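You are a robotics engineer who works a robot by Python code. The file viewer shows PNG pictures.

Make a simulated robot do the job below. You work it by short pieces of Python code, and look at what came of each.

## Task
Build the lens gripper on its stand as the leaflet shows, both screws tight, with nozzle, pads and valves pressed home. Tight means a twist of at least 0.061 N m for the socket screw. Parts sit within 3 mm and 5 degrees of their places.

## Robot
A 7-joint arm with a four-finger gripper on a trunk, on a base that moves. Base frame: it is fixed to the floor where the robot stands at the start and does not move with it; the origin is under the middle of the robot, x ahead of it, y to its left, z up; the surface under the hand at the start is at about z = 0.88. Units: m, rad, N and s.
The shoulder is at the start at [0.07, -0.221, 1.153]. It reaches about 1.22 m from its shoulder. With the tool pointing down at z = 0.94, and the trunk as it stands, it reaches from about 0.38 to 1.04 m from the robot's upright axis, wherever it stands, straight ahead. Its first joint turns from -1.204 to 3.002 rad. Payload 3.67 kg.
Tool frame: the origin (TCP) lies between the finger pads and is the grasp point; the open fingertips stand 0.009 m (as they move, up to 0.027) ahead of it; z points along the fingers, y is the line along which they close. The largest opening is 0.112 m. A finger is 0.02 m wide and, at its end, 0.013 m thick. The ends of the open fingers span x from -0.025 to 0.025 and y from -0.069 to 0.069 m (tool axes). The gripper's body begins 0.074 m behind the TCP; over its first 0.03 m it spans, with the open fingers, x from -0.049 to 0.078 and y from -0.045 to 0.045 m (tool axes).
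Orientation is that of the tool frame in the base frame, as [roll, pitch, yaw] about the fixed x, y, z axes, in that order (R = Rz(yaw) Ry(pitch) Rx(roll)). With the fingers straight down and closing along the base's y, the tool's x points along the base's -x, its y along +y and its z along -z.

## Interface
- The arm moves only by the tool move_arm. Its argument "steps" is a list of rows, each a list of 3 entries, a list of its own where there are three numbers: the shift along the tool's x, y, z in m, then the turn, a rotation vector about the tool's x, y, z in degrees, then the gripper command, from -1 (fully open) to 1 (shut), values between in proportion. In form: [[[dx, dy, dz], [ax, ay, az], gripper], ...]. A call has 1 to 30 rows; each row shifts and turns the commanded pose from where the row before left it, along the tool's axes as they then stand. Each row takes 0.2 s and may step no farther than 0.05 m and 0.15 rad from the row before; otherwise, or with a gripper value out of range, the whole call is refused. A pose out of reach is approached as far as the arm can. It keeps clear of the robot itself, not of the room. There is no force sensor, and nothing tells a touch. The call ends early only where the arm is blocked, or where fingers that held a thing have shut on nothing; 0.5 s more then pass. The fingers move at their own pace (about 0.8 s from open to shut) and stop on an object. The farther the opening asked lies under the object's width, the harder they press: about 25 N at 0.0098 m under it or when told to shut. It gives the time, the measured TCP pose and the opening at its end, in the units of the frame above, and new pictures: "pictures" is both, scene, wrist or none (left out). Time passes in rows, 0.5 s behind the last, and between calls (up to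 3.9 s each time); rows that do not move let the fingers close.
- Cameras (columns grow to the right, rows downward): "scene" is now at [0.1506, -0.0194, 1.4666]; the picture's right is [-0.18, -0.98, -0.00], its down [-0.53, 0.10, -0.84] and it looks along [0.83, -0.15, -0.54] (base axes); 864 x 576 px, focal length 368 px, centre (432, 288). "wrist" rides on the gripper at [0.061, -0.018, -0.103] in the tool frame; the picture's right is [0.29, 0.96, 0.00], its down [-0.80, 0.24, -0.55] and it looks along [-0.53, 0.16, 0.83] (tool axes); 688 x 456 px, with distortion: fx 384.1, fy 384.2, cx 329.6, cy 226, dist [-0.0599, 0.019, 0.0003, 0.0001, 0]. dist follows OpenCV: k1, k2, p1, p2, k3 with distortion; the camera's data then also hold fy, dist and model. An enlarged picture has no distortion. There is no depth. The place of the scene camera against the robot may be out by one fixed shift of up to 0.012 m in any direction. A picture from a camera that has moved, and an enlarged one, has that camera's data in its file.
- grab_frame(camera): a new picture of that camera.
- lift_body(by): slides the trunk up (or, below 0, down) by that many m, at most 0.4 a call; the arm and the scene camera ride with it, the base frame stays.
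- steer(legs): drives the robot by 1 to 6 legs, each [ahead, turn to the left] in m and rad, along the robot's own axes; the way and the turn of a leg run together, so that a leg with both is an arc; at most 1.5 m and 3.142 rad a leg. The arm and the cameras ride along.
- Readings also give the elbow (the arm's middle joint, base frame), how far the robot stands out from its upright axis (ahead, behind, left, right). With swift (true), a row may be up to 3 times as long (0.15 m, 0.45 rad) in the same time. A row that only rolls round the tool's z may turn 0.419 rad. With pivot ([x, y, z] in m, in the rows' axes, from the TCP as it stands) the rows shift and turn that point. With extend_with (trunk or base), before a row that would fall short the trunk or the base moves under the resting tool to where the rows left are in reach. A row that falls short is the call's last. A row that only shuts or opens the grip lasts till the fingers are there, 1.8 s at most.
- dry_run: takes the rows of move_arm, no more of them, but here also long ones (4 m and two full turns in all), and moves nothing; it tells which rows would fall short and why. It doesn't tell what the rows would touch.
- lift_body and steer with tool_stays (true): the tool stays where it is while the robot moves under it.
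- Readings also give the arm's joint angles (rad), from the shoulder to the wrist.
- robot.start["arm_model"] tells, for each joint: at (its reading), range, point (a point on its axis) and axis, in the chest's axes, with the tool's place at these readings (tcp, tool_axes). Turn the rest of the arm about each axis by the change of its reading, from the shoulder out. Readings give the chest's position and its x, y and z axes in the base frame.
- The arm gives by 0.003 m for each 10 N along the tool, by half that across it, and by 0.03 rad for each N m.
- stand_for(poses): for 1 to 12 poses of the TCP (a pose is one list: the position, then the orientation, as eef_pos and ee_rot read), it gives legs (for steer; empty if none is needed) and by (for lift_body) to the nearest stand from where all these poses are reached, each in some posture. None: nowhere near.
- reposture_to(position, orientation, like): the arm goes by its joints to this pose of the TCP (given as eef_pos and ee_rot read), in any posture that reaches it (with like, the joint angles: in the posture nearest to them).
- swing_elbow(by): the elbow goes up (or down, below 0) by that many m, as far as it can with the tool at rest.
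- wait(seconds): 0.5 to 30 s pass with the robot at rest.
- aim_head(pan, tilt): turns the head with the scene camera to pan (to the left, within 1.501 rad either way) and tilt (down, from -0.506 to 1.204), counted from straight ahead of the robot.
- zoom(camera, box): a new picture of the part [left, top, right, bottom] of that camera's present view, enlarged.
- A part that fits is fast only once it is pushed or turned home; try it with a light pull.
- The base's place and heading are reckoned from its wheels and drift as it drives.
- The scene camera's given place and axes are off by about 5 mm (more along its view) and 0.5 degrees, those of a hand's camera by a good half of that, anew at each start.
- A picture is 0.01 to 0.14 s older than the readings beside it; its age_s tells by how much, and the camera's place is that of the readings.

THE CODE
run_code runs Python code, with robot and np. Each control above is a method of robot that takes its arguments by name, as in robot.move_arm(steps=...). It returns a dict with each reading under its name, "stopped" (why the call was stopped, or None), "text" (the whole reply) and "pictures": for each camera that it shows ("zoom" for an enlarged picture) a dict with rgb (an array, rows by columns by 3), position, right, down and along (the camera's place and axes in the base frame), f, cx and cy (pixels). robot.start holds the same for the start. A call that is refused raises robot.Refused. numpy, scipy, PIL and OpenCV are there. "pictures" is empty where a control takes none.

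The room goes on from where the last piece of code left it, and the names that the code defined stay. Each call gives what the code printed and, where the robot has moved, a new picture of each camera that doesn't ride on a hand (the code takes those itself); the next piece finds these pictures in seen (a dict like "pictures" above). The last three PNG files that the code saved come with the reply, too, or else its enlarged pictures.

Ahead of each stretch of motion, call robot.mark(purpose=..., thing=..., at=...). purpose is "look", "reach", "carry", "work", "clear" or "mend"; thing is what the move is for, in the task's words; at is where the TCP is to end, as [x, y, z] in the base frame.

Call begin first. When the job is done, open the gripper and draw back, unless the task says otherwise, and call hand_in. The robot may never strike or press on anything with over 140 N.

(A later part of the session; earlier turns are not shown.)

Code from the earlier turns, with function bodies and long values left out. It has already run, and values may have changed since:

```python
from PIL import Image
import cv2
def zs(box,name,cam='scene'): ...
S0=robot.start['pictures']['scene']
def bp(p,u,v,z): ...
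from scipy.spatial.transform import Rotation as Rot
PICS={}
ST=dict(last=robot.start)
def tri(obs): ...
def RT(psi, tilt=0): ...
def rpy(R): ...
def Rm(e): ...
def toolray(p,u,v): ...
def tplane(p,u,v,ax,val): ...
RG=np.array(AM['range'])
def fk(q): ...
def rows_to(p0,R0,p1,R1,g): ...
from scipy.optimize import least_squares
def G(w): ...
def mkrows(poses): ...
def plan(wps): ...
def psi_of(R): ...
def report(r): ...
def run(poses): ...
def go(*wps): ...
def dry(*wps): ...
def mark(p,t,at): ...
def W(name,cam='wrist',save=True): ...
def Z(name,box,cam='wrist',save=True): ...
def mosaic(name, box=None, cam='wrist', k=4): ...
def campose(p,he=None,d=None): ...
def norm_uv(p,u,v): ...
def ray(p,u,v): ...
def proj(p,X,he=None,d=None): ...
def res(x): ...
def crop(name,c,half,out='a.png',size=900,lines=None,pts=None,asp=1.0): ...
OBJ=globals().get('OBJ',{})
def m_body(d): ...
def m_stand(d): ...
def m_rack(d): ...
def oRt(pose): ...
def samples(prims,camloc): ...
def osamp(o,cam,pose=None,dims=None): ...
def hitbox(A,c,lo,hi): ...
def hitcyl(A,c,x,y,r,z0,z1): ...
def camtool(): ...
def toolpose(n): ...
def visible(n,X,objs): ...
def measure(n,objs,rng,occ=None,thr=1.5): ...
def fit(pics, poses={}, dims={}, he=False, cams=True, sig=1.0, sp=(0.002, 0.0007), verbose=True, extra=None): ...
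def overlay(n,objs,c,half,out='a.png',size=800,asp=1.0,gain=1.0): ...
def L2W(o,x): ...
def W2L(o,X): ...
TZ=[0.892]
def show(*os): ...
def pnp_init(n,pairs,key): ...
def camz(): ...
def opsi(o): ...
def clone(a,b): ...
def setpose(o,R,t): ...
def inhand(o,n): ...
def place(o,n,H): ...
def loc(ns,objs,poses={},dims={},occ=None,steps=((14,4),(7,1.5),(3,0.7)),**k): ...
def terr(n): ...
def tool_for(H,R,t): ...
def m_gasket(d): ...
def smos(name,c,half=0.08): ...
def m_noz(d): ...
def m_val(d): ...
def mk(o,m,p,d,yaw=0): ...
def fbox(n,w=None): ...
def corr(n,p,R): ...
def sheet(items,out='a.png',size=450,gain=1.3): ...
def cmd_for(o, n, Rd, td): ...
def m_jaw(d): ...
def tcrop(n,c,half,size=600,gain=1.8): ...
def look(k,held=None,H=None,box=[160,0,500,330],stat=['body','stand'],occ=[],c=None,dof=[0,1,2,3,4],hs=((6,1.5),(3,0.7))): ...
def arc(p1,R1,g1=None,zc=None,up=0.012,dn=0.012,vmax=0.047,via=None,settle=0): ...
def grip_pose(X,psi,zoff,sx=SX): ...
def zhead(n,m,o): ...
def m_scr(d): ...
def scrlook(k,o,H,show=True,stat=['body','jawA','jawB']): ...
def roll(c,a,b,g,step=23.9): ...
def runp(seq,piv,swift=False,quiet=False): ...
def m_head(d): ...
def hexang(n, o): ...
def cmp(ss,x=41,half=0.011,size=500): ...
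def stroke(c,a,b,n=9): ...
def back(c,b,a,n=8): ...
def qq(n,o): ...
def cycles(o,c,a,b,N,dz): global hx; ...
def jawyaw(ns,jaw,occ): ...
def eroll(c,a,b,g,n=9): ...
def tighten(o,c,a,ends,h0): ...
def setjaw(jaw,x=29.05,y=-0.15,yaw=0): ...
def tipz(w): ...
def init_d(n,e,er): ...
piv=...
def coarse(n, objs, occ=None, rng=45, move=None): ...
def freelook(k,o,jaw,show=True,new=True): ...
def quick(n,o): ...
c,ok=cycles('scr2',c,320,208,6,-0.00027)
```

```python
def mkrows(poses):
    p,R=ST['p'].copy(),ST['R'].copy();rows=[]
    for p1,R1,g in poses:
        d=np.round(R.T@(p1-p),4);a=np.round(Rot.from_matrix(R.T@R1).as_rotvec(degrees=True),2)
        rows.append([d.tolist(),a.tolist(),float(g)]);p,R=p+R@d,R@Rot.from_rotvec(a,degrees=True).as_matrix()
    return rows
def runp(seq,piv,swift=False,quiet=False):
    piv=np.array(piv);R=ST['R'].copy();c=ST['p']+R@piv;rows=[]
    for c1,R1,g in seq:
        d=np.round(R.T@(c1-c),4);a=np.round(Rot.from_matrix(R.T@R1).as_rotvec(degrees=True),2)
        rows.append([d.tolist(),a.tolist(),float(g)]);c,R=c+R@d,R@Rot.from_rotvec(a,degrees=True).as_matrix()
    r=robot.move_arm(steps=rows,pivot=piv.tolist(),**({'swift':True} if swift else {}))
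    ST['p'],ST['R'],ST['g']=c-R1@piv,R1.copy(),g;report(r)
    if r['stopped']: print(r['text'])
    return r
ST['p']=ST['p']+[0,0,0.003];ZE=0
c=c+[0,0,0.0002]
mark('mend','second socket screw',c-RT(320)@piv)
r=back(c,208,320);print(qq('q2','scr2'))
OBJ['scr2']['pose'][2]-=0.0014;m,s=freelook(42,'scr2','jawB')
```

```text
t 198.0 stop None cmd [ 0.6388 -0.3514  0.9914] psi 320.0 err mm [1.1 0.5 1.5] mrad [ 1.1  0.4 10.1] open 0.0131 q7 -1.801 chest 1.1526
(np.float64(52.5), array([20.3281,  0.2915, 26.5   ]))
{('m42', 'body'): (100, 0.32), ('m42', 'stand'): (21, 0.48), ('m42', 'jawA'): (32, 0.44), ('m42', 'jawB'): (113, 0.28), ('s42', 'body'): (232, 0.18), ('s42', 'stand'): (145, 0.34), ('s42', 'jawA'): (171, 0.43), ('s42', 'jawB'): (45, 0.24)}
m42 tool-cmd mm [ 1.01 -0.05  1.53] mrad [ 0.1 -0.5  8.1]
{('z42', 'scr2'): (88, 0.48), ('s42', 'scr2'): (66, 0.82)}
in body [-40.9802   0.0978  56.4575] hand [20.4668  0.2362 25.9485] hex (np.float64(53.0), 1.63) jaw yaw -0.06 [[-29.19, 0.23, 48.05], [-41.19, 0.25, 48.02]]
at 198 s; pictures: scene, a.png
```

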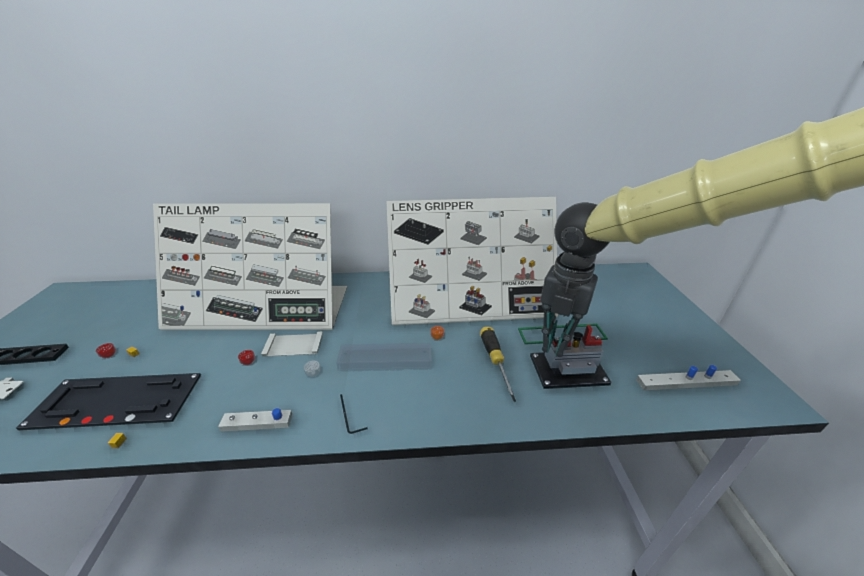

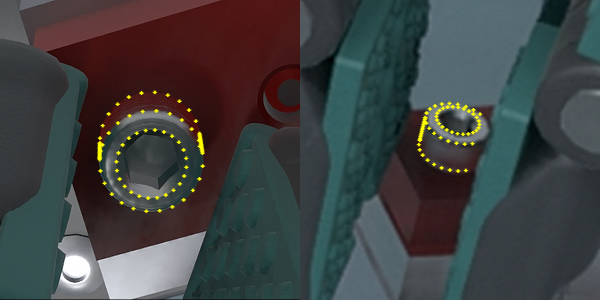

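```python
mark('work','second socket screw',c-RT(208)@piv)
r=stroke(c,320,208);h,ph=qq('q1','scr2');print(h,ph,'lost',(h-(53-112)+30)%60-30)
if not r['stopped']:
    c=c+[0,0,0.0003]
    r=back(c,208,320);print(qq('q2','scr2'))
    OBJ['scr2']['pose'][2]-=0.0003;m,s=freelook(43,'scr2','jawB')
```

```text
t 200.6 stop None cmd [ 0.6725 -0.3556  0.9914] psi 208.0 err mm [0.8 0.9 0.9] mrad [ 3.3 -2.8  3.9] open 0.0085 q7 -0.244 chest 1.1523
2.5 [20.2715  0.5239 26.5008] lost 1.5
t 203.1 stop None cmd [ 0.6388 -0.3514  0.9917] psi 320.0 err mm [-0.3 -0.3  1.5] mrad [ 0.5 -0.4 12.1] open 0.0133 q7 -1.798 chest 1.1523
(np.float64(2.0), array([20.7642,  0.9253, 26.4984]))
{('m43', 'body'): (102, 0.26), ('m43', 'stand'): (25, 0.38), ('m43', 'jawA'): (32, 0.45), ('m43', 'jawB'): (116, 0.29), ('s43', 'body'): (234, 0.16), ('s43', 'stand'): (145, 0.38), ('s43', 'jawA'): (170, 0.41), ('s43', 'jawB'): (41, 0.15)}
m43 tool-cmd mm [1.21 0.52 1.67] mrad [ 1.8 -2.7 10.6]
{('z43', 'scr2'): (88, 0.67), ('s43', 'scr2'): (64, 0.61)}
in body [-40.9815   0.1171  56.1699] hand [20.7022  0.9475 26.6882] hex (np.float64(2.0), 1.68) jaw yaw 1.39 [[-29.0, 0.22, 48.05], [-40.99, -0.07, 48.02]]
at 203 s; pictures: scene, a.png
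```

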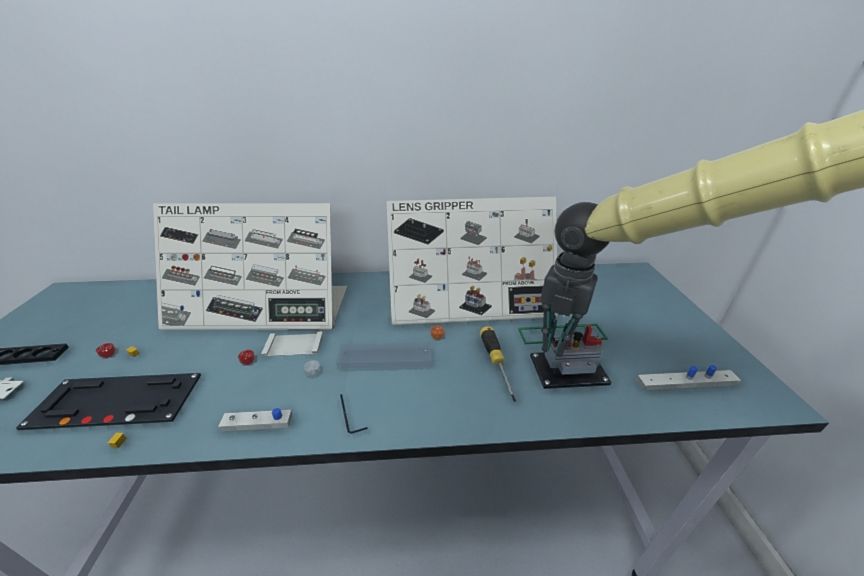

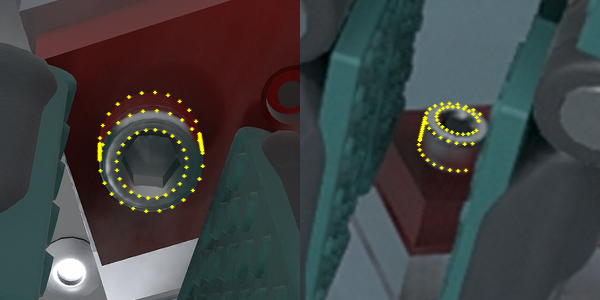

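```python
def rel(n,o):
    h,ph=qq(n,o);x=(h-psi_of(ST['R'])+30)%60-30;print('   hex',h,'against the pads %.1f'%x,ph);return h,x
r=runp([(c,RT(320),1)]+roll(c,320,252,1,8.5),piv);h1,x1=rel('t1','scr2')
if not r['stopped']:
    r=runp(roll(c+[0,0,-0.0001],252,210,1,8.5),piv);h2,x2=rel('t2','scr2')
Image.fromarray(np.hstack([tcrop(k,[0.02,0,0.023],0.009,300,1.6) for k in('t1','t2')])).save('a.png')
```

```text
t 205.5 stop None cmd [ 0.6609 -0.3455  0.9917] psi 252.0 err mm [ 0.8 -1.   1.6] mrad [2.7 1.9 6. ] open 0.0072 q7 -0.799 chest 1.1517
   hex 12.5 against the pads 0.5 [20.6709  0.3293 26.4997]
t 206.9 stop None cmd [ 0.6722 -0.355   0.9916] psi 210.0 err mm [0.  0.2 0.5] mrad [-3.6 -0.9  3. ] open 0.0072 q7 -0.262 chest 1.1516
   hex 29.5 against the pads -0.5 [20.6777  0.3409 26.5   ]
at 207 s; pictures: scene, a.png
```

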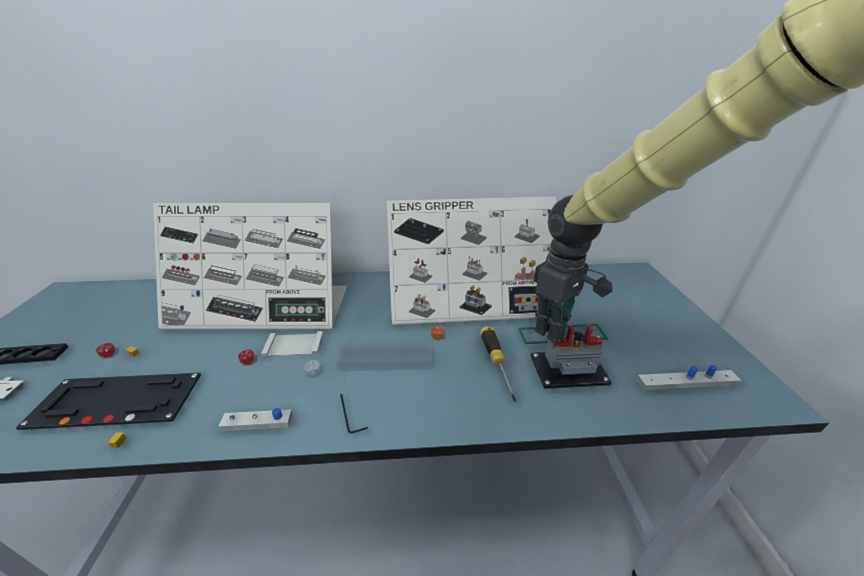

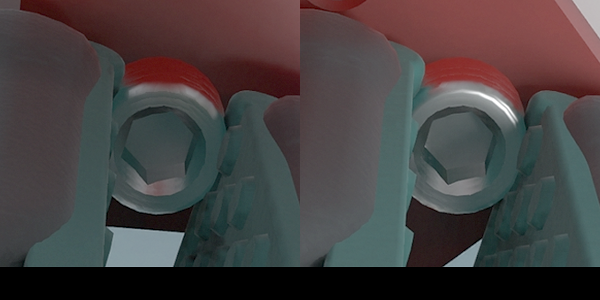

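```python
c=c+[0,0,-0.0002]
r=back(c,210,320)
cur=320;hs=[]
for b in (286,269,252,235,218):
    r=runp(([(c,RT(cur),1)] if ST['g']<1 else [])+roll(c,cur,b,1,8.5),piv);cur=b
    h,x=rel('t%d'%b,'scr2');hs.append('t%d'%b)
    if r['stopped'] or x>14 or x<-14: break
Image.fromarray(np.hstack([tcrop(k,[0.02,0,0.023],0.009,260,1.6) for k in hs])).save('a.png')
```

```text
t 209.3 stop None cmd [ 0.6388 -0.3514  0.9915] psi 320.0 err mm [0.6 0.3 1.3] mrad [ 1.7 -6.7 10.1] open 0.0124 q7 -1.792 chest 1.1519
t 210.9 stop None cmd [ 0.649  -0.3451  0.9915] psi 286.0 err mm [0.2 0.6 2.1] mrad [3.1 3.6 9.5] open 0.0076 q7 -1.278 chest 1.152
   hex 56.0 against the pads 10.0 [20.9284  0.3665 26.4992]
t 211.6 stop None cmd [ 0.655  -0.3444  0.9915] psi 269.0 err mm [0.3 0.5 1.7] mrad [-2.  -2.6  7.3] open 0.0082 q7 -1.028 chest 1.1521
   hex 53.5 against the pads 24.5 [20.9055  0.3996 26.5008]
at 212 s; pictures: scene, a.png
```

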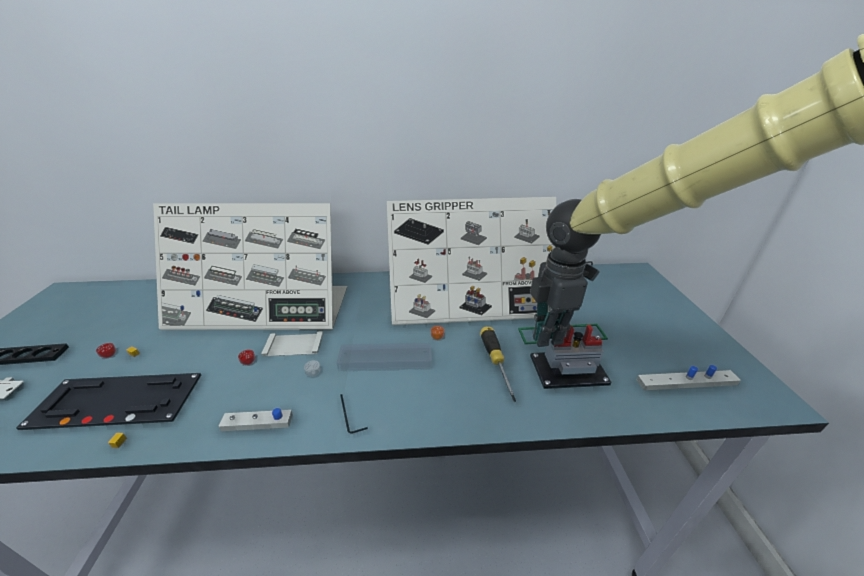

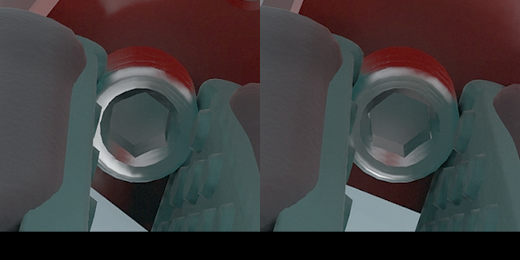

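```python
cd=c+[0,0,-0.0012]
r=runp([(cd,RT(264),1)]+roll(cd,264,247,1,8.5),piv);h,x=rel('t247','scr2')
Image.fromarray(np.hstack([tcrop(k,[0.02,0,0.023],0.009,260,1.6) for k in ['t269','t247']])).save('a.png')
```

```text
t 212.6 stop None cmd [ 0.6626 -0.3462  0.9903] psi 247.0 err mm [0.6 2.  1.9] mrad [-1.5 -1.1  5.2] open 0.0081 q7 -0.721 chest 1.1525
   hex 54.5 against the pads -12.5 [21.1562  0.4165 26.4998]
at 213 s; pictures: scene, a.png
```

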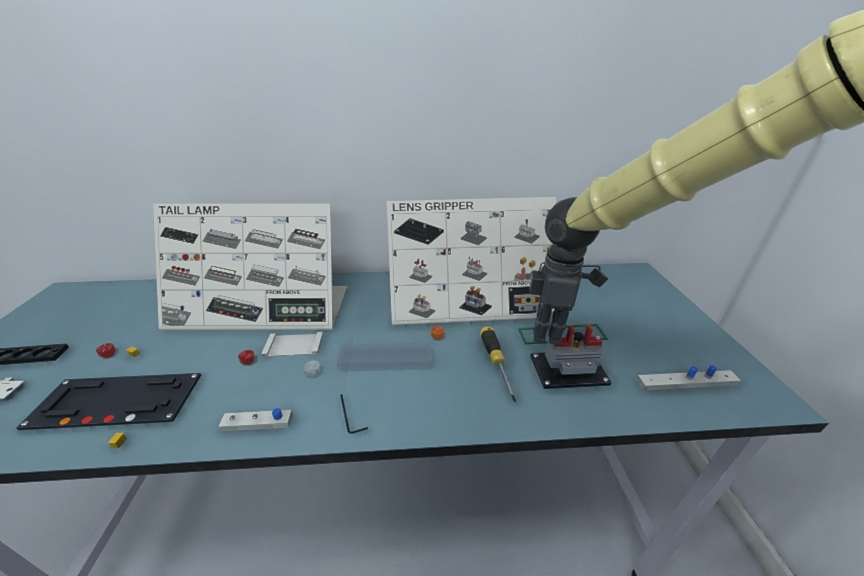

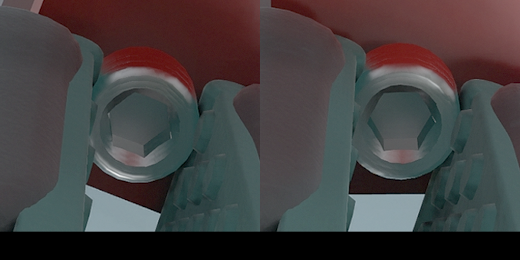

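```python
r=runp(roll(c+[0,0,-0.0001],247,222,1,8.5),piv);h,x=rel('t222','scr2')
Image.fromarray(np.hstack([tcrop(k,[0.02,0,0.023],0.009,260,1.6) for k in ['t286','t222']])).save('a.png')
```

```text
t 213.5 stop None cmd [ 0.6697 -0.3515  0.9914] psi 222.0 err mm [0.6 1.7 3.3] mrad [ 3.2 -1.1 10.6] open 0.0081 q7 -0.417 chest 1.1525
   hex 54.0 against the pads 12.0 [21.1615  0.3345 26.498 ]
at 213 s; pictures: scene, a.png
```

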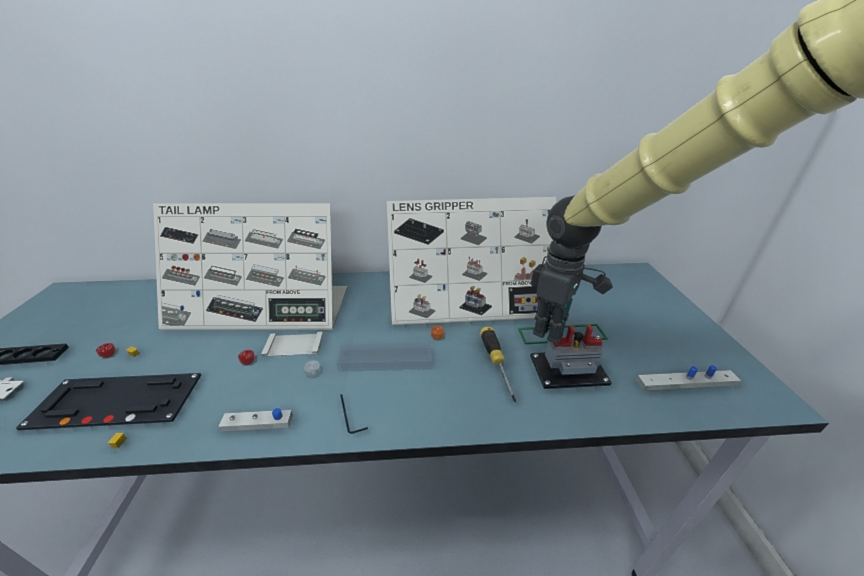

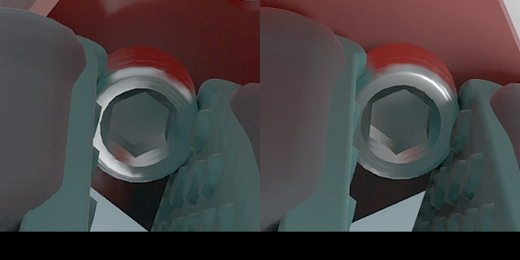

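```python
report(robot.wait(seconds=1.0));print(ST['last']['joint angles'])
mosaic('m44',k=4)
mark('clear','second socket screw',ST['p']+[0,0,0.03])
go((None,None,G(0.016)));print(ST['last']['joint angles'])
mosaic('m45',k=4);W('w45');print(qq('t3','scr2'))
A=['body','stand','jawA','jawB','gasket','rack']
for m in('m44','m45'):
    coarse(m,A,['noz','scr2'])
    loc([m],A,poses={'body':[0,1,5],'jawA':[0,1,5],'jawB':[0,1,5]},occ=['noz','scr2'],steps=((7,2),(4,1),(2,0.7)),sp=(0.01,0.003));terr(m)
    print([round(opsi(o)-opsi('stand'),2) for o in('body','jawA','jawB')])
```

```text
t 214.5 stop None cmd [ 0.6697 -0.3515  0.9914] psi 222.0 err mm [0.5 1.7 3.3] mrad [ 6.  -1.3 13.6] open 0.0081 q7 -0.415 chest 1.1525
[2.63, 0.449, 0.07, 1.963, -0.639, -0.754, -0.415]
t 215.0 stop None cmd [ 0.6697 -0.3515  0.9914] psi 222.0 err mm [ 0.4 -0.5  1.5] mrad [-1.1  0.3  8.6] open 0.0154 q7 -0.401 chest 1.1527
[2.628, 0.452, 0.073, 1.963, -0.649, -0.759, -0.401]
(np.float64(54.5), array([20.156 ,  1.017 , 26.5007]))
{('m44', 'body'): (100, 0.31), ('m44', 'stand'): (41, 0.35), ('m44', 'jawB'): (120, 0.45), ('m44', 'gasket'): (52, 0.6)}
m44 tool-cmd mm [1.45 0.49 2.05] mrad [ 2.4  1.  13.5]
[np.float64(-0.06), np.float64(-0.49), np.float64(-178.84)]
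{('m45', 'body'): (98, 0.35), ('m45', 'stand'): (36, 0.34), ('m45', 'jawB'): (128, 0.43), ('m45', 'gasket'): (31, 0.65)}
m45 tool-cmd mm [ 1.38 -0.51  1.6 ] mrad [-2.3  2.5  8.5]
[np.float64(-0.02), np.float64(-0.49), np.float64(-178.82)]
at 215 s; pictures: scene, w45.png
```

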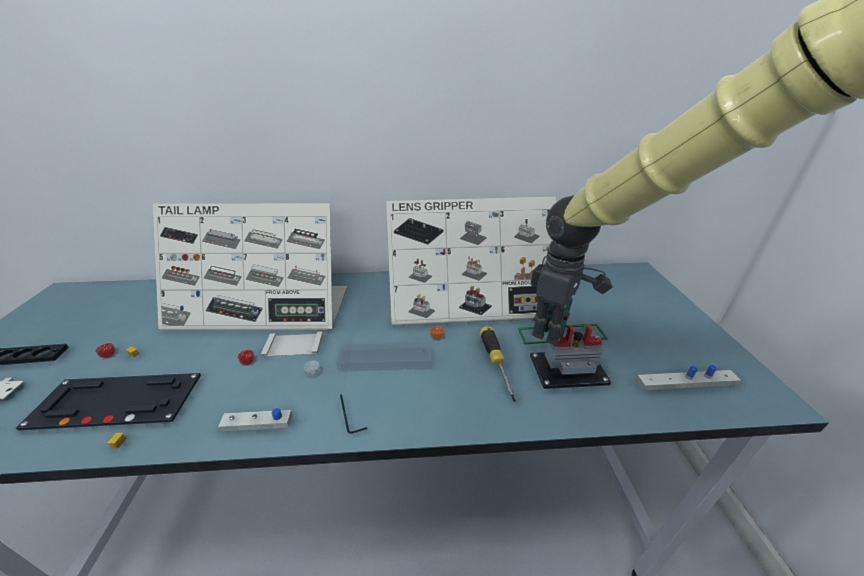

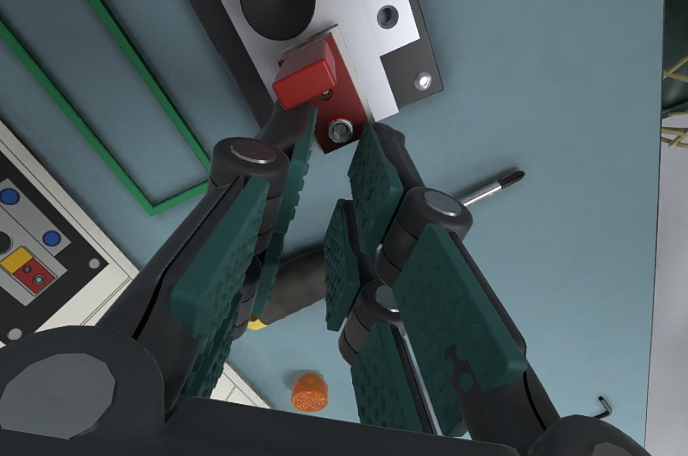

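```python
def m_pad(d): return [('b',-d['a'],d['a'],-d['b'],d['b'],0,d['h'])]
p1=bp('s0_left',542,121,TZ[0]+0.016);p2=bp('s0_left',478,485,TZ[0]+0.016);print(p1,p2)
smos('sp1',p1,0.02);smos('sp2',p2,0.02)
a=crop('sp1',p1-[0,0,0.008],0.03,'/tmp/p1.bmp',500);b=crop('sp2',p2-[0,0,0.008],0.03,'/tmp/p2.bmp',500)
Image.fromarray(np.hstack([a,b])).save('a.png')
```

```text
[0.8729 0.5276 0.8963] [0.6334 0.4467 0.8963]
at 215 s; pictures: a.png
```

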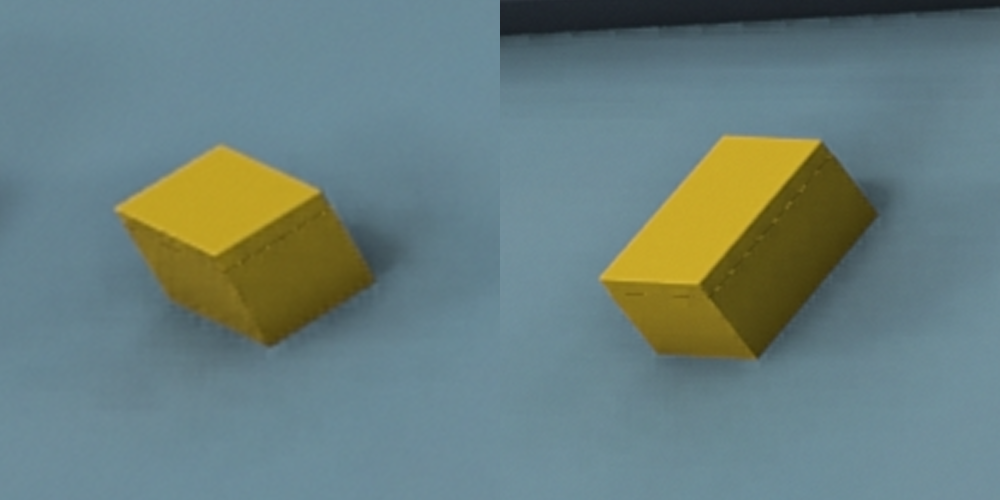

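```python
dp=dict(a=6,b=9.5,h=15)
for o,n,pts,bot in [('pad1','/tmp/p1',[(115,210),(222,145),(324,191),(217,257)],(272,347)),('pad2','/tmp/p2',[(600,279),(724,136),(821,140),(700,284)],(757,359))]:
    b=bp(n,*bot,TZ[0]);o_,d_=ray(n,*pts[3]);t=((b-o_)[:2]@d_[:2])/(d_[:2]@d_[:2]);h=(o_+t*d_)[2]-TZ[0]
    C=np.array([bp(n,*u,TZ[0]+h) for u in pts]);e1=(C[1]-C[0]+C[2]-C[3])/2;e2=(C[2]-C[1]+C[3]-C[0])/2
    print(o,h,np.linalg.norm(e1),np.linalg.norm(e2));e=e1 if np.linalg.norm(e1)<np.linalg.norm(e2) else e2
    mk(o,m_pad,[*C.mean(0)[:2],TZ[0]],dp,np.arctan2(e[1],e[0]))
loc(['sp1','sp2'],['pad1','pad2'],poses={'pad1':[0,1,5],'pad2':[0,1,5]},dims={'pad1':'all'},cams=False,steps=((5,1),(2,0.7)));show('pad1','pad2')
print('lens',bp('s0_left',435,115,TZ[0]+0.014),'tray',[bp('s0_left',*u,TZ[0]+0.008) for u in [(66,445),(709,410),(824,217),(266,245)]])
print('leaflet',[bp(S0,*u,TZ[0]) for u in [(159,330),(332,329),(392,324),(556,317)]])
poses=[[0.652,-0.41,1.03,*rpy(RT(173))],[0.652,-0.41,1.03,*rpy(RT(263))],[0.873,0.528,0.91,*rpy(RT(220))],[0.633,0.447,0.91,*rpy(RT(220))],[0.57,-0.67,0.93,*rpy(RT(180))]]
print(robot.stand_for(poses=[[float(a) for a in p] for p in poses])['text']);print(ST['last']['text'])
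```

```text
pad1 0.014592789541901352 0.012433770680773764 0.019457010812519923
pad2 0.015231767022290899 0.019366755322618695 0.012154624025387362
{('sp1', 'pad1'): (80, 0.09)}
pad1 [0.8749 0.5293 0.8803] [  0.     0.   -35.52] {'a': 6.14, 'b': 9.69, 'h': 14.6}
pad2 [0.6233 0.3895 0.8803] [   0.      0.   -103.43] {'a': 6.14, 'b': 9.69, 'h': 14.6}
lens [0.8914 0.589  0.8943] tray [array([0.6948, 0.6394, 0.8883]), array([0.6632, 0.3719, 0.8883]), array([0.7785, 0.3601, 0.8883]), array([0.8091, 0.6269, 0.8883])]
leaflet [array([0.9572, 0.511 , 0.8803]), array([0.8839, 0.0964, 0.8803]), array([ 0.8764, -0.0498,  0.8803]), array([ 0.828 , -0.4649,  0.8803])]
legs: [[0.0, 0.785], [0.3182, 0.0], [0.0, -0.785]]
by: 0.0
clock: 215.0
eef_pos: [0.6701, -0.352, 0.9929]
ee_rot: [-3.141, -0.001, -2.4]
opening: 0.0154
joint angles: [2.628, 0.452, 0.073, 1.963, -0.649, -0.759, -0.401]
elbow: [0.3304, -0.4454, 1.5408]
joints allow a turn about the tool's z of: [3.491, -2.967]
trunk travel left (down, up): [-0.6, 0.24]
robot x, y, heading: [0.0019, 0.0006, 0.002]
stands out: [0.737, 0.28, 0.3, 0.532]
chest position: [0.0002, -0.0009, 1.1527]
chest axes: [[1.0, -0.0001, -0.0001], [0.0001, 1.0, 0.0011], [0.0001, -0.0011, 1.0]]
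head pan, tilt: [-0.185, 0.572]
at 215 s; pictures: scene
```

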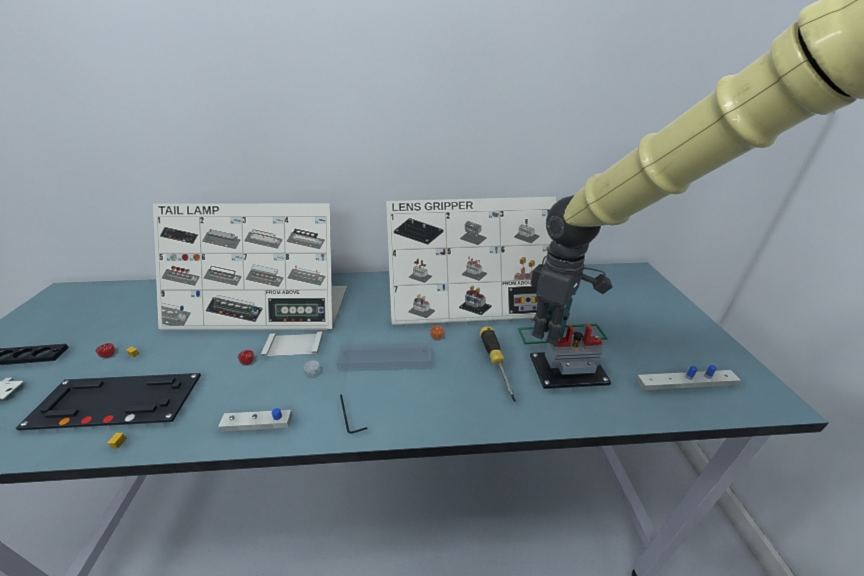

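```python
C=np.array([bp('/tmp/p2',*u,TZ[0]+0.0146) for u in [(600,279),(724,136),(821,140),(700,284)]]);e=(C[2]-C[1]+C[3]-C[0]);mk('pad2',m_pad,[*C.mean(0)[:2],TZ[0]],dp,np.arctan2(e[1],e[0]));show('pad2')
def ikm(p,R,base,h=1.153):
    B=Rot.from_rotvec([0,0,base[2]]).as_matrix();pl=B.T@(np.array(p)-[base[0],base[1],h]);Rl=B.T@R;mid=RG.mean(1);half=(RG[:,1]-RG[:,0])/2
    def f(q):
        a,b,_=fk(q);mg=half-np.abs(q-mid)
        return np.r_[(a-pl)*200,Rot.from_matrix(b@Rl.T).as_rotvec()*50,np.maximum(0.5-mg,0)**2*3,0.01*(q-qs)]
    qs=np.array([2.4,0.1,-0.3,1.7,0.1,-0.7,0]);s=least_squares(f,qs,bounds=(RG[:,0],RG[:,1]));a,b,pts=fk(s.x)
    return round(float((half-np.abs(s.x-mid)).min()),2),round(float(np.linalg.norm(a-pl))*1e3),np.round(pts[3],2).tolist()
T=[([0.875,0.529,0.908],RT(234.5)),([0.635,0.448,0.908],RT(166.6)),([0.652,-0.41,1.02],RT(173)),([0.55,-0.665,0.93],RT(173))]
for b in [(0.225,0.225,0),(0.2,0.03,0.3),(0.2,0.045,0.45),(0.19,0.06,0.6),(0.17,0.15,0.3),(0.17,0.17,0.2),(0.2,0.1,0.45)]:
    print(b,[ikm(p,R,b) for p,R in T])
```

```text
pad2 [0.6239 0.39   0.8803] [   0.      0.   -103.43] {'a': 6.14, 'b': 9.69, 'h': 14.6}
(0.225, 0.225, 0) [(0.38, 0, [0.59, -0.17, -0.01]), (0.41, 0, [0.58, -0.21, 0.09]), (0.39, 0, [0.39, -0.28, 0.41]), (0.48, 0, [0.33, -0.53, 0.32])]
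(0.2, 0.03, 0.3) [(0.35, 0, [0.59, -0.16, -0.01]), (0.44, 0, [0.59, -0.2, 0.03]), (0.08, 0, [0.36, -0.22, 0.43]), (0.38, 0, [0.34, -0.51, 0.34])]
(0.2, 0.045, 0.45) [(0.46, 0, [0.57, -0.22, 0.16]), (0.47, 0, [0.53, -0.22, 0.25]), (0.08, 0, [0.39, -0.29, 0.41]), (0.44, 0, [0.3, -0.57, 0.31])]
(0.19, 0.06, 0.6) [(0.47, 0, [0.52, -0.24, 0.26]), (0.47, 0, [0.47, -0.23, 0.33]), (0.13, 0, [0.37, -0.38, 0.39]), (0.48, 0, [0.26, -0.63, 0.26])]
(0.17, 0.15, 0.3) [(0.47, 0, [0.56, -0.22, 0.17]), (0.47, 0, [0.51, -0.23, 0.28]), (0.31, 0, [0.39, -0.32, 0.4]), (0.48, 0, [0.31, -0.57, 0.31])]
(0.17, 0.17, 0.2) [(0.46, 0, [0.58, -0.22, 0.1]), (0.47, 0, [0.53, -0.22, 0.24]), (0.35, 0, [0.39, -0.3, 0.4]), (0.48, 0, [0.32, -0.55, 0.32])]
(0.2, 0.1, 0.45) [(0.47, 0, [0.54, -0.23, 0.23]), (0.47, 0, [0.49, -0.23, 0.3]), (0.17, 0, [0.38, -0.35, 0.4]), (0.48, 0, [0.28, -0.6, 0.29])]
at 215 s; pictures: none, as the robot has not moved
```

```python
C=np.array([bp('/tmp/p2',u-500,v,TZ[0]+0.0146) for u,v in [(600,279),(724,136),(821,140),(700,284)]]);e=(C[2]-C[1]+C[3]-C[0]);mk('pad2',m_pad,[*C.mean(0)[:2],TZ[0]],dp,np.arctan2(e[1],e[0]))
loc(['sp1','sp2'],['pad1','pad2'],poses={'pad1':[0,1,5],'pad2':[0,1,5]},dims={'pad1':'all'},cams=False,steps=((5,1),(2,0.7)));show('pad1','pad2')
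for b in [(0.2,0.22,0),(0.19,0.24,0.1),(0.18,0.22,0.15),(0.18,0.25,0.2),(0.2,0.28,0.0)]:
    print(b,[ikm(p,R,b) for p,R in T])
# leaflet's lean: top corner lies in the end plane through its foot corner
for foot,top in [((556,317),(555,197)),((159,330),(153,204))]:
    f_=bp(S0,*foot,TZ[0]);o_,d_=ray(S0,*top);n_=np.array([0.117,0.993,0]) if foot[0]>400 else np.array([0.174,0.985,0]);print(f_,o_+d_*((f_-o_)@n_)/(d_@n_))
```

```text
{('sp1', 'pad1'): (80, 0.08), ('sp2', 'pad2'): (81, 0.08)}
pad1 [0.8748 0.5292 0.8803] [  0.     0.   -35.53] {'a': 6.15, 'b': 9.67, 'h': 14.65}
pad2 [0.6348 0.4487 0.8803] [   0.      0.   -103.57] {'a': 6.15, 'b': 9.67, 'h': 14.65}
(0.2, 0.22, 0) [(0.36, 0, [0.59, -0.16, -0.01]), (0.45, 0, [0.58, -0.21, 0.1]), (0.42, 0, [0.39, -0.28, 0.41]), (0.48, 0, [0.34, -0.53, 0.32])]
(0.19, 0.24, 0.1) [(0.46, 0, [0.58, -0.22, 0.13]), (0.38, 0, [0.52, -0.22, 0.26]), (0.46, 0, [0.39, -0.32, 0.4]), (0.48, 0, [0.31, -0.57, 0.3])]
(0.18, 0.22, 0.15) [(0.46, 0, [0.57, -0.22, 0.14]), (0.41, 0, [0.52, -0.22, 0.27]), (0.43, 0, [0.39, -0.33, 0.4]), (0.48, 0, [0.31, -0.57, 0.3])]
(0.18, 0.25, 0.2) [(0.47, 0, [0.54, -0.23, 0.22]), (0.33, 0, [0.48, -0.23, 0.33]), (0.47, 0, [0.38, -0.37, 0.39]), (0.48, 0, [0.29, -0.6, 0.28])]
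(0.2, 0.28, 0.0) [(0.45, 0, [0.58, -0.21, 0.08]), (0.35, 0, [0.53, -0.22, 0.24]), (0.47, 0, [0.39, -0.32, 0.4]), (0.48, 0, [0.32, -0.57, 0.3])]
[ 0.828  -0.4649  0.8803] [ 0.9751 -0.4822  1.1441]
[0.9572 0.511  0.8803] [1.1072 0.4845 1.1432]
at 215 s; pictures: none, as the robot has not moved
```

```python
mark('clear','second socket screw',ST['p']+[0,0,0.065])
go((ST['p']+[0,0,0.012],None,None),(ST['p']+[-0.005,0.004,0.04],None,None),(ST['p']+[-0.012,0.008,0.065],RT(214),G(0.03)))
smos('s46',L2W('stand',[0,0,60]))
mark('reach','pad',[0.875,0.529,0.91])
r=robot.steer(legs=[[0,0.907],[0.292,0]]);print(r['text']);ST['last']=r
W('w47')
sheet([('s46',L2W('body',[0,0,55]),0.06)],size=500)
```

```text
t 216.4 stop None cmd [ 0.6577 -0.3435  1.0564] psi 214.0 err mm [0.2 1.4 0.6] mrad [ 2.3 -4.5  9.2] open 0.0301 q7 -0.316 chest 1.1524
clock: 221.1
eef_pos: [0.8549, 0.5334, 1.056]
ee_rot: [-3.141, 0.001, -1.634]
opening: 0.0301
joint angles: [2.742, 0.417, 0.059, 1.976, -0.56, -0.836, -0.316]
elbow: [0.6957, 0.1886, 1.5756]
trunk travel left (down, up): [-0.601, 0.239]
robot x, y, heading: [0.1799, 0.2253, 0.9]
stands out: [0.723, 0.28, 0.3, 0.514]
chest position: [0.1787, 0.2277, 1.1532]
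chest axes: [[0.6173, 0.7867, -0.0008], [-0.7867, 0.6173, 0.0005], [0.0009, 0.0003, 1.0]]
head pan, tilt: [-0.185, 0.572]
at 221 s; pictures: scene, w47.png, a.png
```

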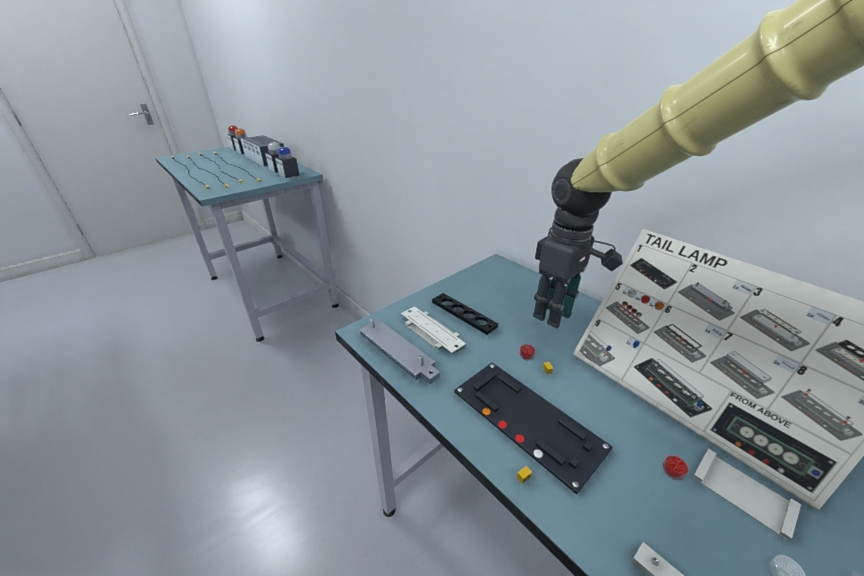

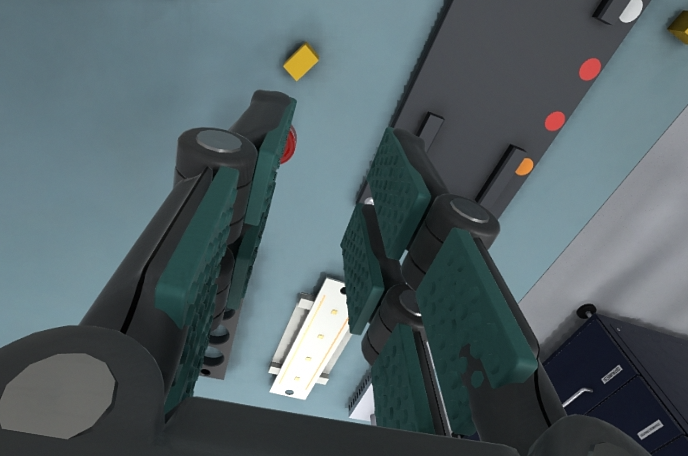

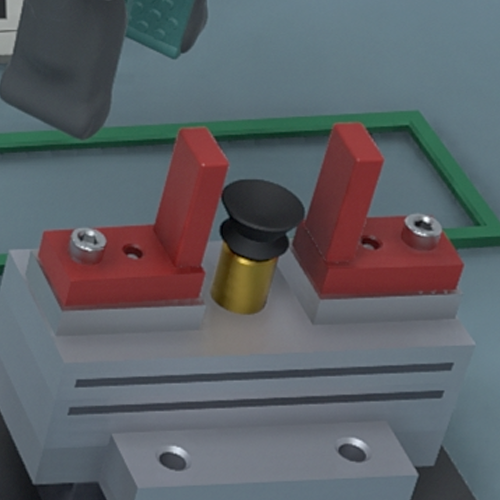

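```python
def sync():
    r=ST['last'];W('_y',save=False);Rt,tt=toolpose('_y');ST['p']=(np.array(r['eef_pos'])+tt)/2;ST['R']=Rot.from_matrix([Rm(r['ee_rot']),Rt]).mean().as_matrix()
sync()
mosaic('m47',[220,10,392,124],k=4)
print(OBJ['pad1']['pose'][:3],bp('w47',301,63,TZ[0]+0.0146));OBJ['pad1']['pose'][:2]=bp('w47',301,63,TZ[0]+0.0146)[:2]
loc(['m47'],['pad1'],poses={'pad1':[0,1,5]},cams=False,steps=((8,2),(3,0.7)));show('pad1')
ps=(opsi('pad1')+270)%360
pg,R=grip_pose(OBJ['pad1']['pose'][:3],ps,0.0285,0)
r=go((pg+[0,0,0.05],R,None,0.03),(pg+[0,0,0.018],None,G(0.026),0.016),(None,None,None))
mosaic('m48',[240,70,412,184],k=4);coarse('m48',['pad1'])
loc(['m48'],['pad1'],steps=((8,2),(3,0.7)));terr('m48');print(inhand('pad1','m48'))
sheet([('m48',L2W('pad1',[0,0,8]),0.025,['pad1'])],size=400,gain=1)
```

```text
[0.8748 0.5292 0.8803] [0.8723 0.5211 0.8949]
{('m47', 'pad1'): (81, 0.33)}
pad1 [0.8725 0.5213 0.8803] [  0.    0.  -35.5] {'a': 6.15, 'b': 9.67, 'h': 14.65}
t 222.9 stop None cmd [0.8728 0.5211 0.9268] psi 234.5 err mm [-2.1 -0.7 -0.1] mrad [ 3.6  6.8 -2.6] open 0.0257 q7 0.07 chest 1.1531
{('m48', 'pad1'): (50, 0.56)}
m48 tool-cmd mm [-0.91 -1.96 -0.32] mrad [4.6 3.1 0.2]
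(array([[ 0.0002, -1.    , -0.0019],
       [-1.    , -0.0002,  0.0052],
       [-0.0052,  0.0019, -1.    ]]), array([-0.002 ,  0.0005,  0.0462]))
at 223 s; pictures: scene, a.png
```

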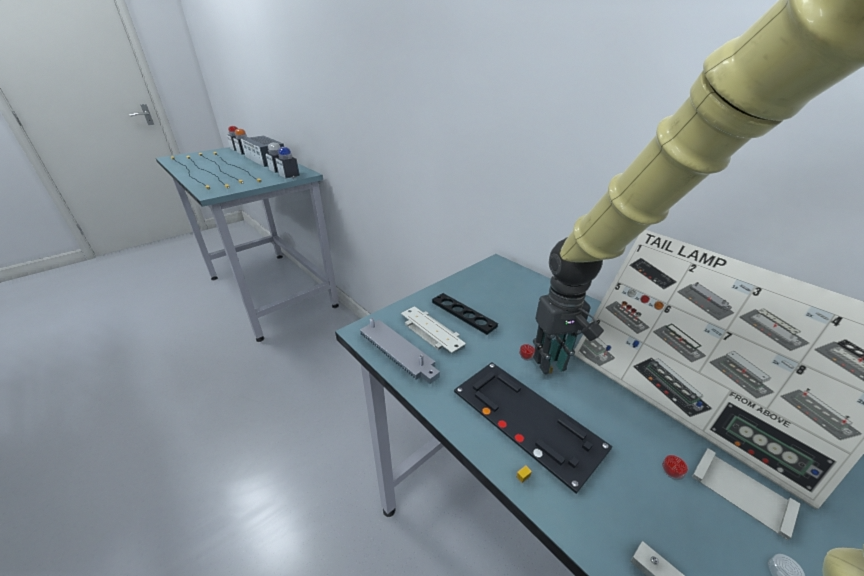

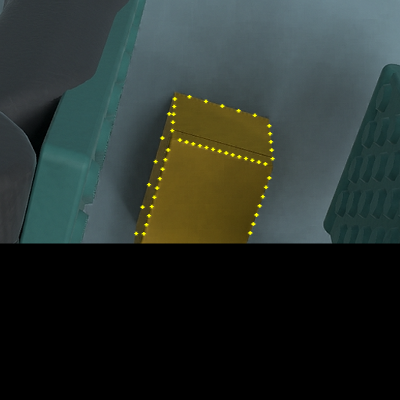

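```python
mosaic('m48',[240,60,412,260],k=4);coarse('m48',['pad1'])
loc(['m48'],['pad1'],steps=((8,2),(3,0.7)));e,er=terr('m48');print(inhand('pad1','m48')[1]);assert np.abs(e).max()<0.003
pg,R=grip_pose(OBJ['pad1']['pose'][:3],ps,0.028,0)
p,R=corr('m48',pg,R)
r=go((p,R,G(0.02),0.007),(None,None,1.0))
mosaic('m49',[240,60,412,260],k=4)
Hp=(np.array([[0,-1.,0],[-1,0,0],[0,0,-1]]),np.array([0,0.00035,0.028]))
place('pad1','m49',Hp);coarse('m49',['pad1'],move='pad1')
loc(['m49'],['pad1'],poses={'pad1':[0,1,2]},cams=False,steps=((8,2),(3,0.7)));H=inhand('pad1','m49');print(H[1],OBJ['pad1']['pose'][2]-TZ[0])
sheet([('m49',L2W('pad1',[0,0,8]),0.02,['pad1'])],size=500,gain=1.3)
```

```text
{('m48', 'pad1'): (80, 0.36)}
m48 tool-cmd mm [-0.9  -1.93 -0.47] mrad [4.6 3.5 0.8]
[-0.002   0.0005  0.046 ]
t 224.5 stop None cmd [0.8736 0.523  0.9088] psi 234.4 err mm [-1.2  0.4  0.2] mrad [-0.1  3.8  1.3] open 0.0125 q7 0.075 chest 1.1531
{('m49', 'pad1'): (42, 0.19)}
[0.0009 0.0004 0.0284] 0.000868836544039131
at 225 s; pictures: scene, a.png
```

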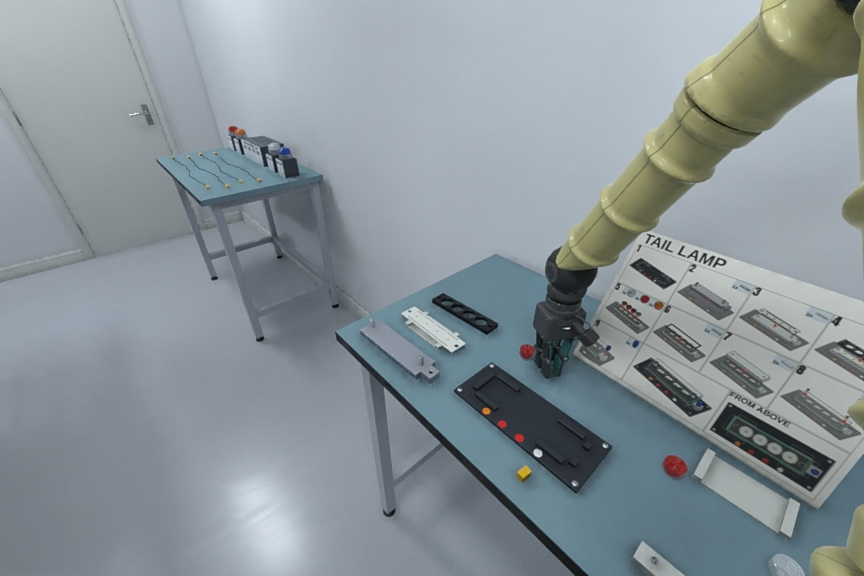

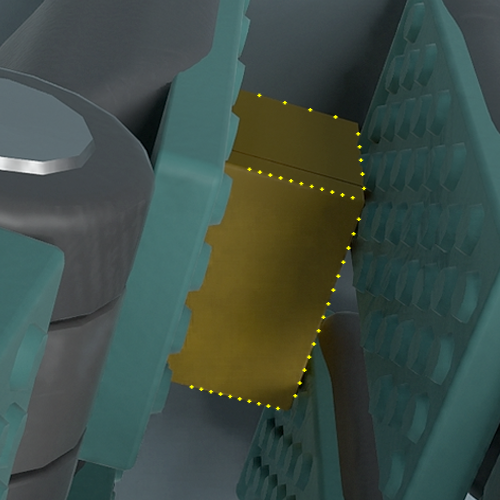

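```python
mark('carry','pad',L2W('body',[18.5,0,104]))
go((ST['p']+[0,0,0.008],None,None),(ST['p']+[-0.003,-0.003,0.035],None,None),(ST['p']+[-0.022,-0.025,0.068],None,None),([0.771,0.33,1.05],RT(218),None))
r=robot.steer(legs=[[0,-0.757]]);ST['last']=r;print(r['stopped'],r['robot x, y, heading'],r['eef_pos'],r['opening'])
r=robot.aim_head(pan=-0.72,tilt=0.65);ST['last']=r
sync();W('w50');S=W('_s','scene',False);print(proj(S,L2W('body',[0,0,60])))
```

```text
t 226.9 stop None cmd [0.771 0.33  1.05 ] psi 218.0 err mm [-1.2 -0.4 -1.2] mrad [4.2 2.  3.4] open 0.0125 q7 -0.295 chest 1.1535
None [0.1785, 0.2257, 0.156] [0.6816, -0.1028, 1.0495] 0.0125
[583.1901 295.7753]
at 231 s; pictures: scene, w50.png
```

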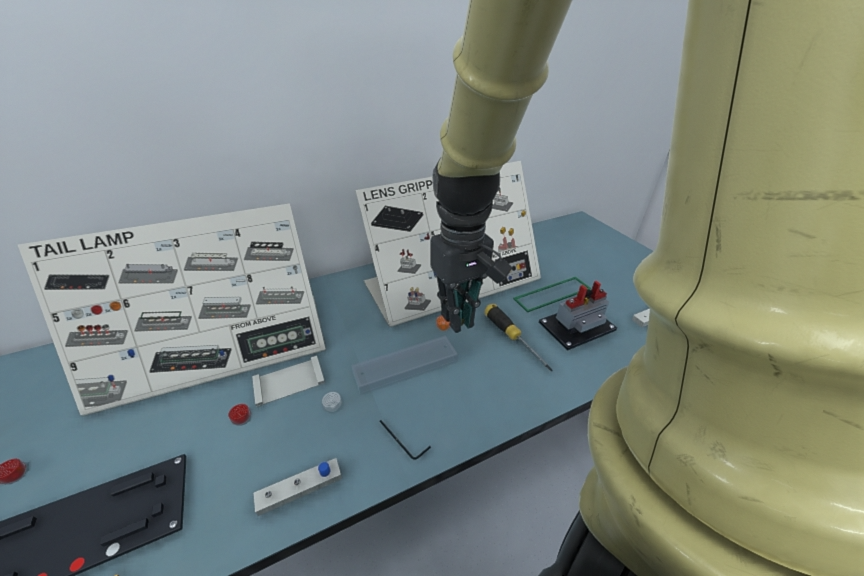

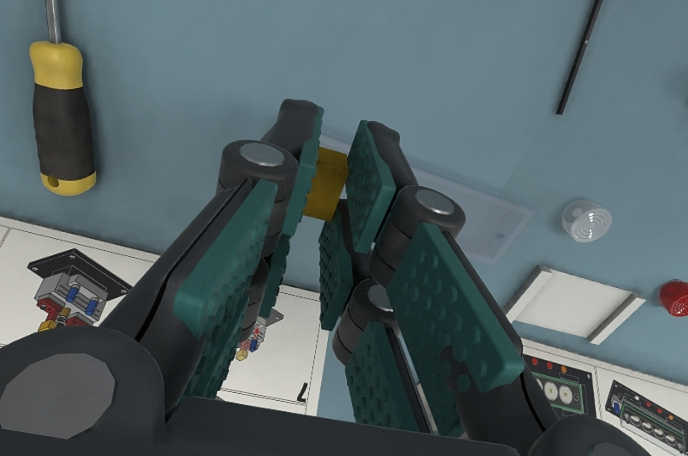

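```python
STAT=['stand','body','jawA','jawB','noz','scr1','scr2','gasket','rack','val1','val2']
OBJ['scr2']['pose'][:3]=L2W('body',[-41,0,55.9]);OBJ['noz']['pose'][:5]=[*L2W('body',[0,0,40.1]),0,0]
def regauge(n,objs=STAT):
    # move the static models so that picture n needs no planar correction
    d=PICS[n]['d'];R0,t0=campose(PICS[n],d=np.zeros(6));Rd=Rot.from_rotvec(d[:3]).as_matrix();c0=L2W('body',[0,0,50])
    c1=t0+Rd.T@(c0-t0-d[3:]);ray_=c1-t0;c1=c1+ray_*(c0[2]-c1[2])/ray_[2];Rz=Rot.from_rotvec([0,0,-d[2]]).as_matrix()
    for o in objs: OBJ[o]['pose'][:3]=c1+Rz@(OBJ[o]['pose'][:3]-c0);OBJ[o]['pose'][5]-=d[2]
    print('regauge',(c1-c0)*1e3,-d[2]);d[:]=0
A=['stand','body','jawA','jawB','gasket']
smos('s50',L2W('stand',[0,0,60]));coarse('s50',A,['noz'],rng=60)
loc(['s50'],A,occ=['noz'],sp=(0.004,0.006));regauge('s50');coarse('s50',A,['noz'],rng=20);loc(['s50'],A,occ=['noz'],sp=(0.004,0.004));print(PICS['s50']['d'])
sheet([('s50',L2W('body',[0,0,30]),0.08,A)],size=500)
```

```text
{('s50', 'stand'): (145, 0.59), ('s50', 'body'): (254, 0.27), ('s50', 'jawA'): (147, 0.4), ('s50', 'jawB'): (186, 0.41), ('s50', 'gasket'): (160, 0.82)}
regauge [-3.2976 -8.3983  0.    ] -0.0042458185516254555
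{('s50', 'stand'): (145, 0.6), ('s50', 'body'): (255, 0.27), ('s50', 'jawA'): (147, 0.39), ('s50', 'jawB'): (186, 0.4), ('s50', 'gasket'): (160, 0.9)}
[-0.001   0.0012  0.0003  0.0011 -0.0009 -0.0012]
at 231 s; pictures: a.png
```

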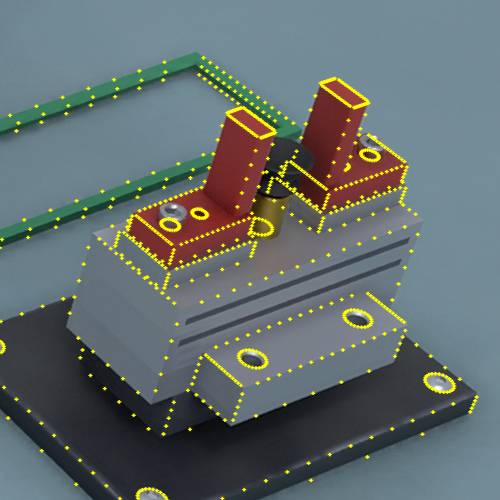

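```python
p,R=tool_for(H,oRt(OBJ['jawA']['pose'])[0],L2W('jawA',[-10.5,0,47]))
mark('carry','pad',p-[0,0,0.02])
P=arc(p,R,up=0.0001,dn=0.012,zc=1.062,settle=2)
print(robot.dry_run(steps=mkrows(P))['text']);r=run(P)
A=['stand','body','jawA','jawB']
def look2(k,held,H,ref,dof=None,rng=45,box=[160,0,560,300],occ=['noz'],scene=True,sp=(0.003,0.0012)):
    m,s='m%d'%k,'s%d'%k;ns=[m,s] if scene else [m]
    mosaic(m,box,k=4);smos(s,L2W('stand',[0,0,70]))['tool']=m
    place(held,m,H);coarse(m,A,occ+[held],rng=rng);place(held,m,H)
    if scene: coarse(s,A,occ+[held],rng=16)
    loc(ns,A,occ=occ+[held],steps=((8,2),(4,1)),sp=sp);place(held,m,H);loc(ns,A,occ=occ+[held],steps=((3,0.7),),sp=sp);terr(m);place(held,m,H)
    if dof: loc(ns,[held],poses={held:dof},cams=False,occ=A+occ,steps=((5,1.5),(2.5,0.7)))
    h=inhand(held,m);print('in hand',h[1]*1e3,'slip',(h[1]-H[1])*1e3,'tilt',OBJ[held]['pose'][3:5],'in',ref,W2L(ref,OBJ[held]['pose'][:3]),'yaw %.2f'%((opsi(held)-opsi(ref)+90)%180-90))
    return m,s
m,s=look2(51,'pad1',H,'jawA',dof=[0,1,2],rng=60,sp=(0.003,0.003));print(PICS[m]['d'])
c=OBJ['pad1']['pose'][:3]
sheet([(m,c,0.03,['pad1']+A),(s,c,0.03,['pad1']+A)],size=550)
```

```text
every row is in reach
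t 233.4 stop None cmd [ 0.6457 -0.4328  1.0338] psi 172.6 err mm [-0.2 -0.6 -2.1] mrad [ 4.8  1.4 -0.8] open 0.0125 q7 -1.03 chest 1.1524
{('m51', 'stand'): (103, 0.89), ('m51', 'body'): (248, 0.33), ('m51', 'jawA'): (64, 1.25), ('m51', 'jawB'): (94, 0.72), ('s51', 'stand'): (124, 0.63), ('s51', 'body'): (252, 0.24), ('s51', 'jawA'): (90, 0.68), ('s51', 'jawB'): (183, 0.5)}
{('m51', 'stand'): (96, 0.85), ('m51', 'body'): (248, 0.27), ('m51', 'jawA'): (60, 0.38), ('m51', 'jawB'): (94, 0.61), ('s51', 'stand'): (122, 0.62), ('s51', 'body'): (243, 0.21), ('s51', 'jawA'): (86, 0.62), ('s51', 'jawB'): (179, 0.49)}
m51 tool-cmd mm [ 0.71 -2.12 -1.32] mrad [2.5 1.2 4.8]
{('m51', 'pad1'): (43, 0.2), ('s51', 'pad1'): (3, 1.41)}
in hand [ 0.9806  0.3227 28.2868] slip [ 0.1131 -0.031  -0.0878] tilt [0.0025 0.0012] in jawA [-8.5215  0.8197 45.7685] yaw 0.27
[-0.0001 -0.0006  0.0061  0.0012 -0.0003  0.0007]
at 233 s; pictures: scene, a.png
```

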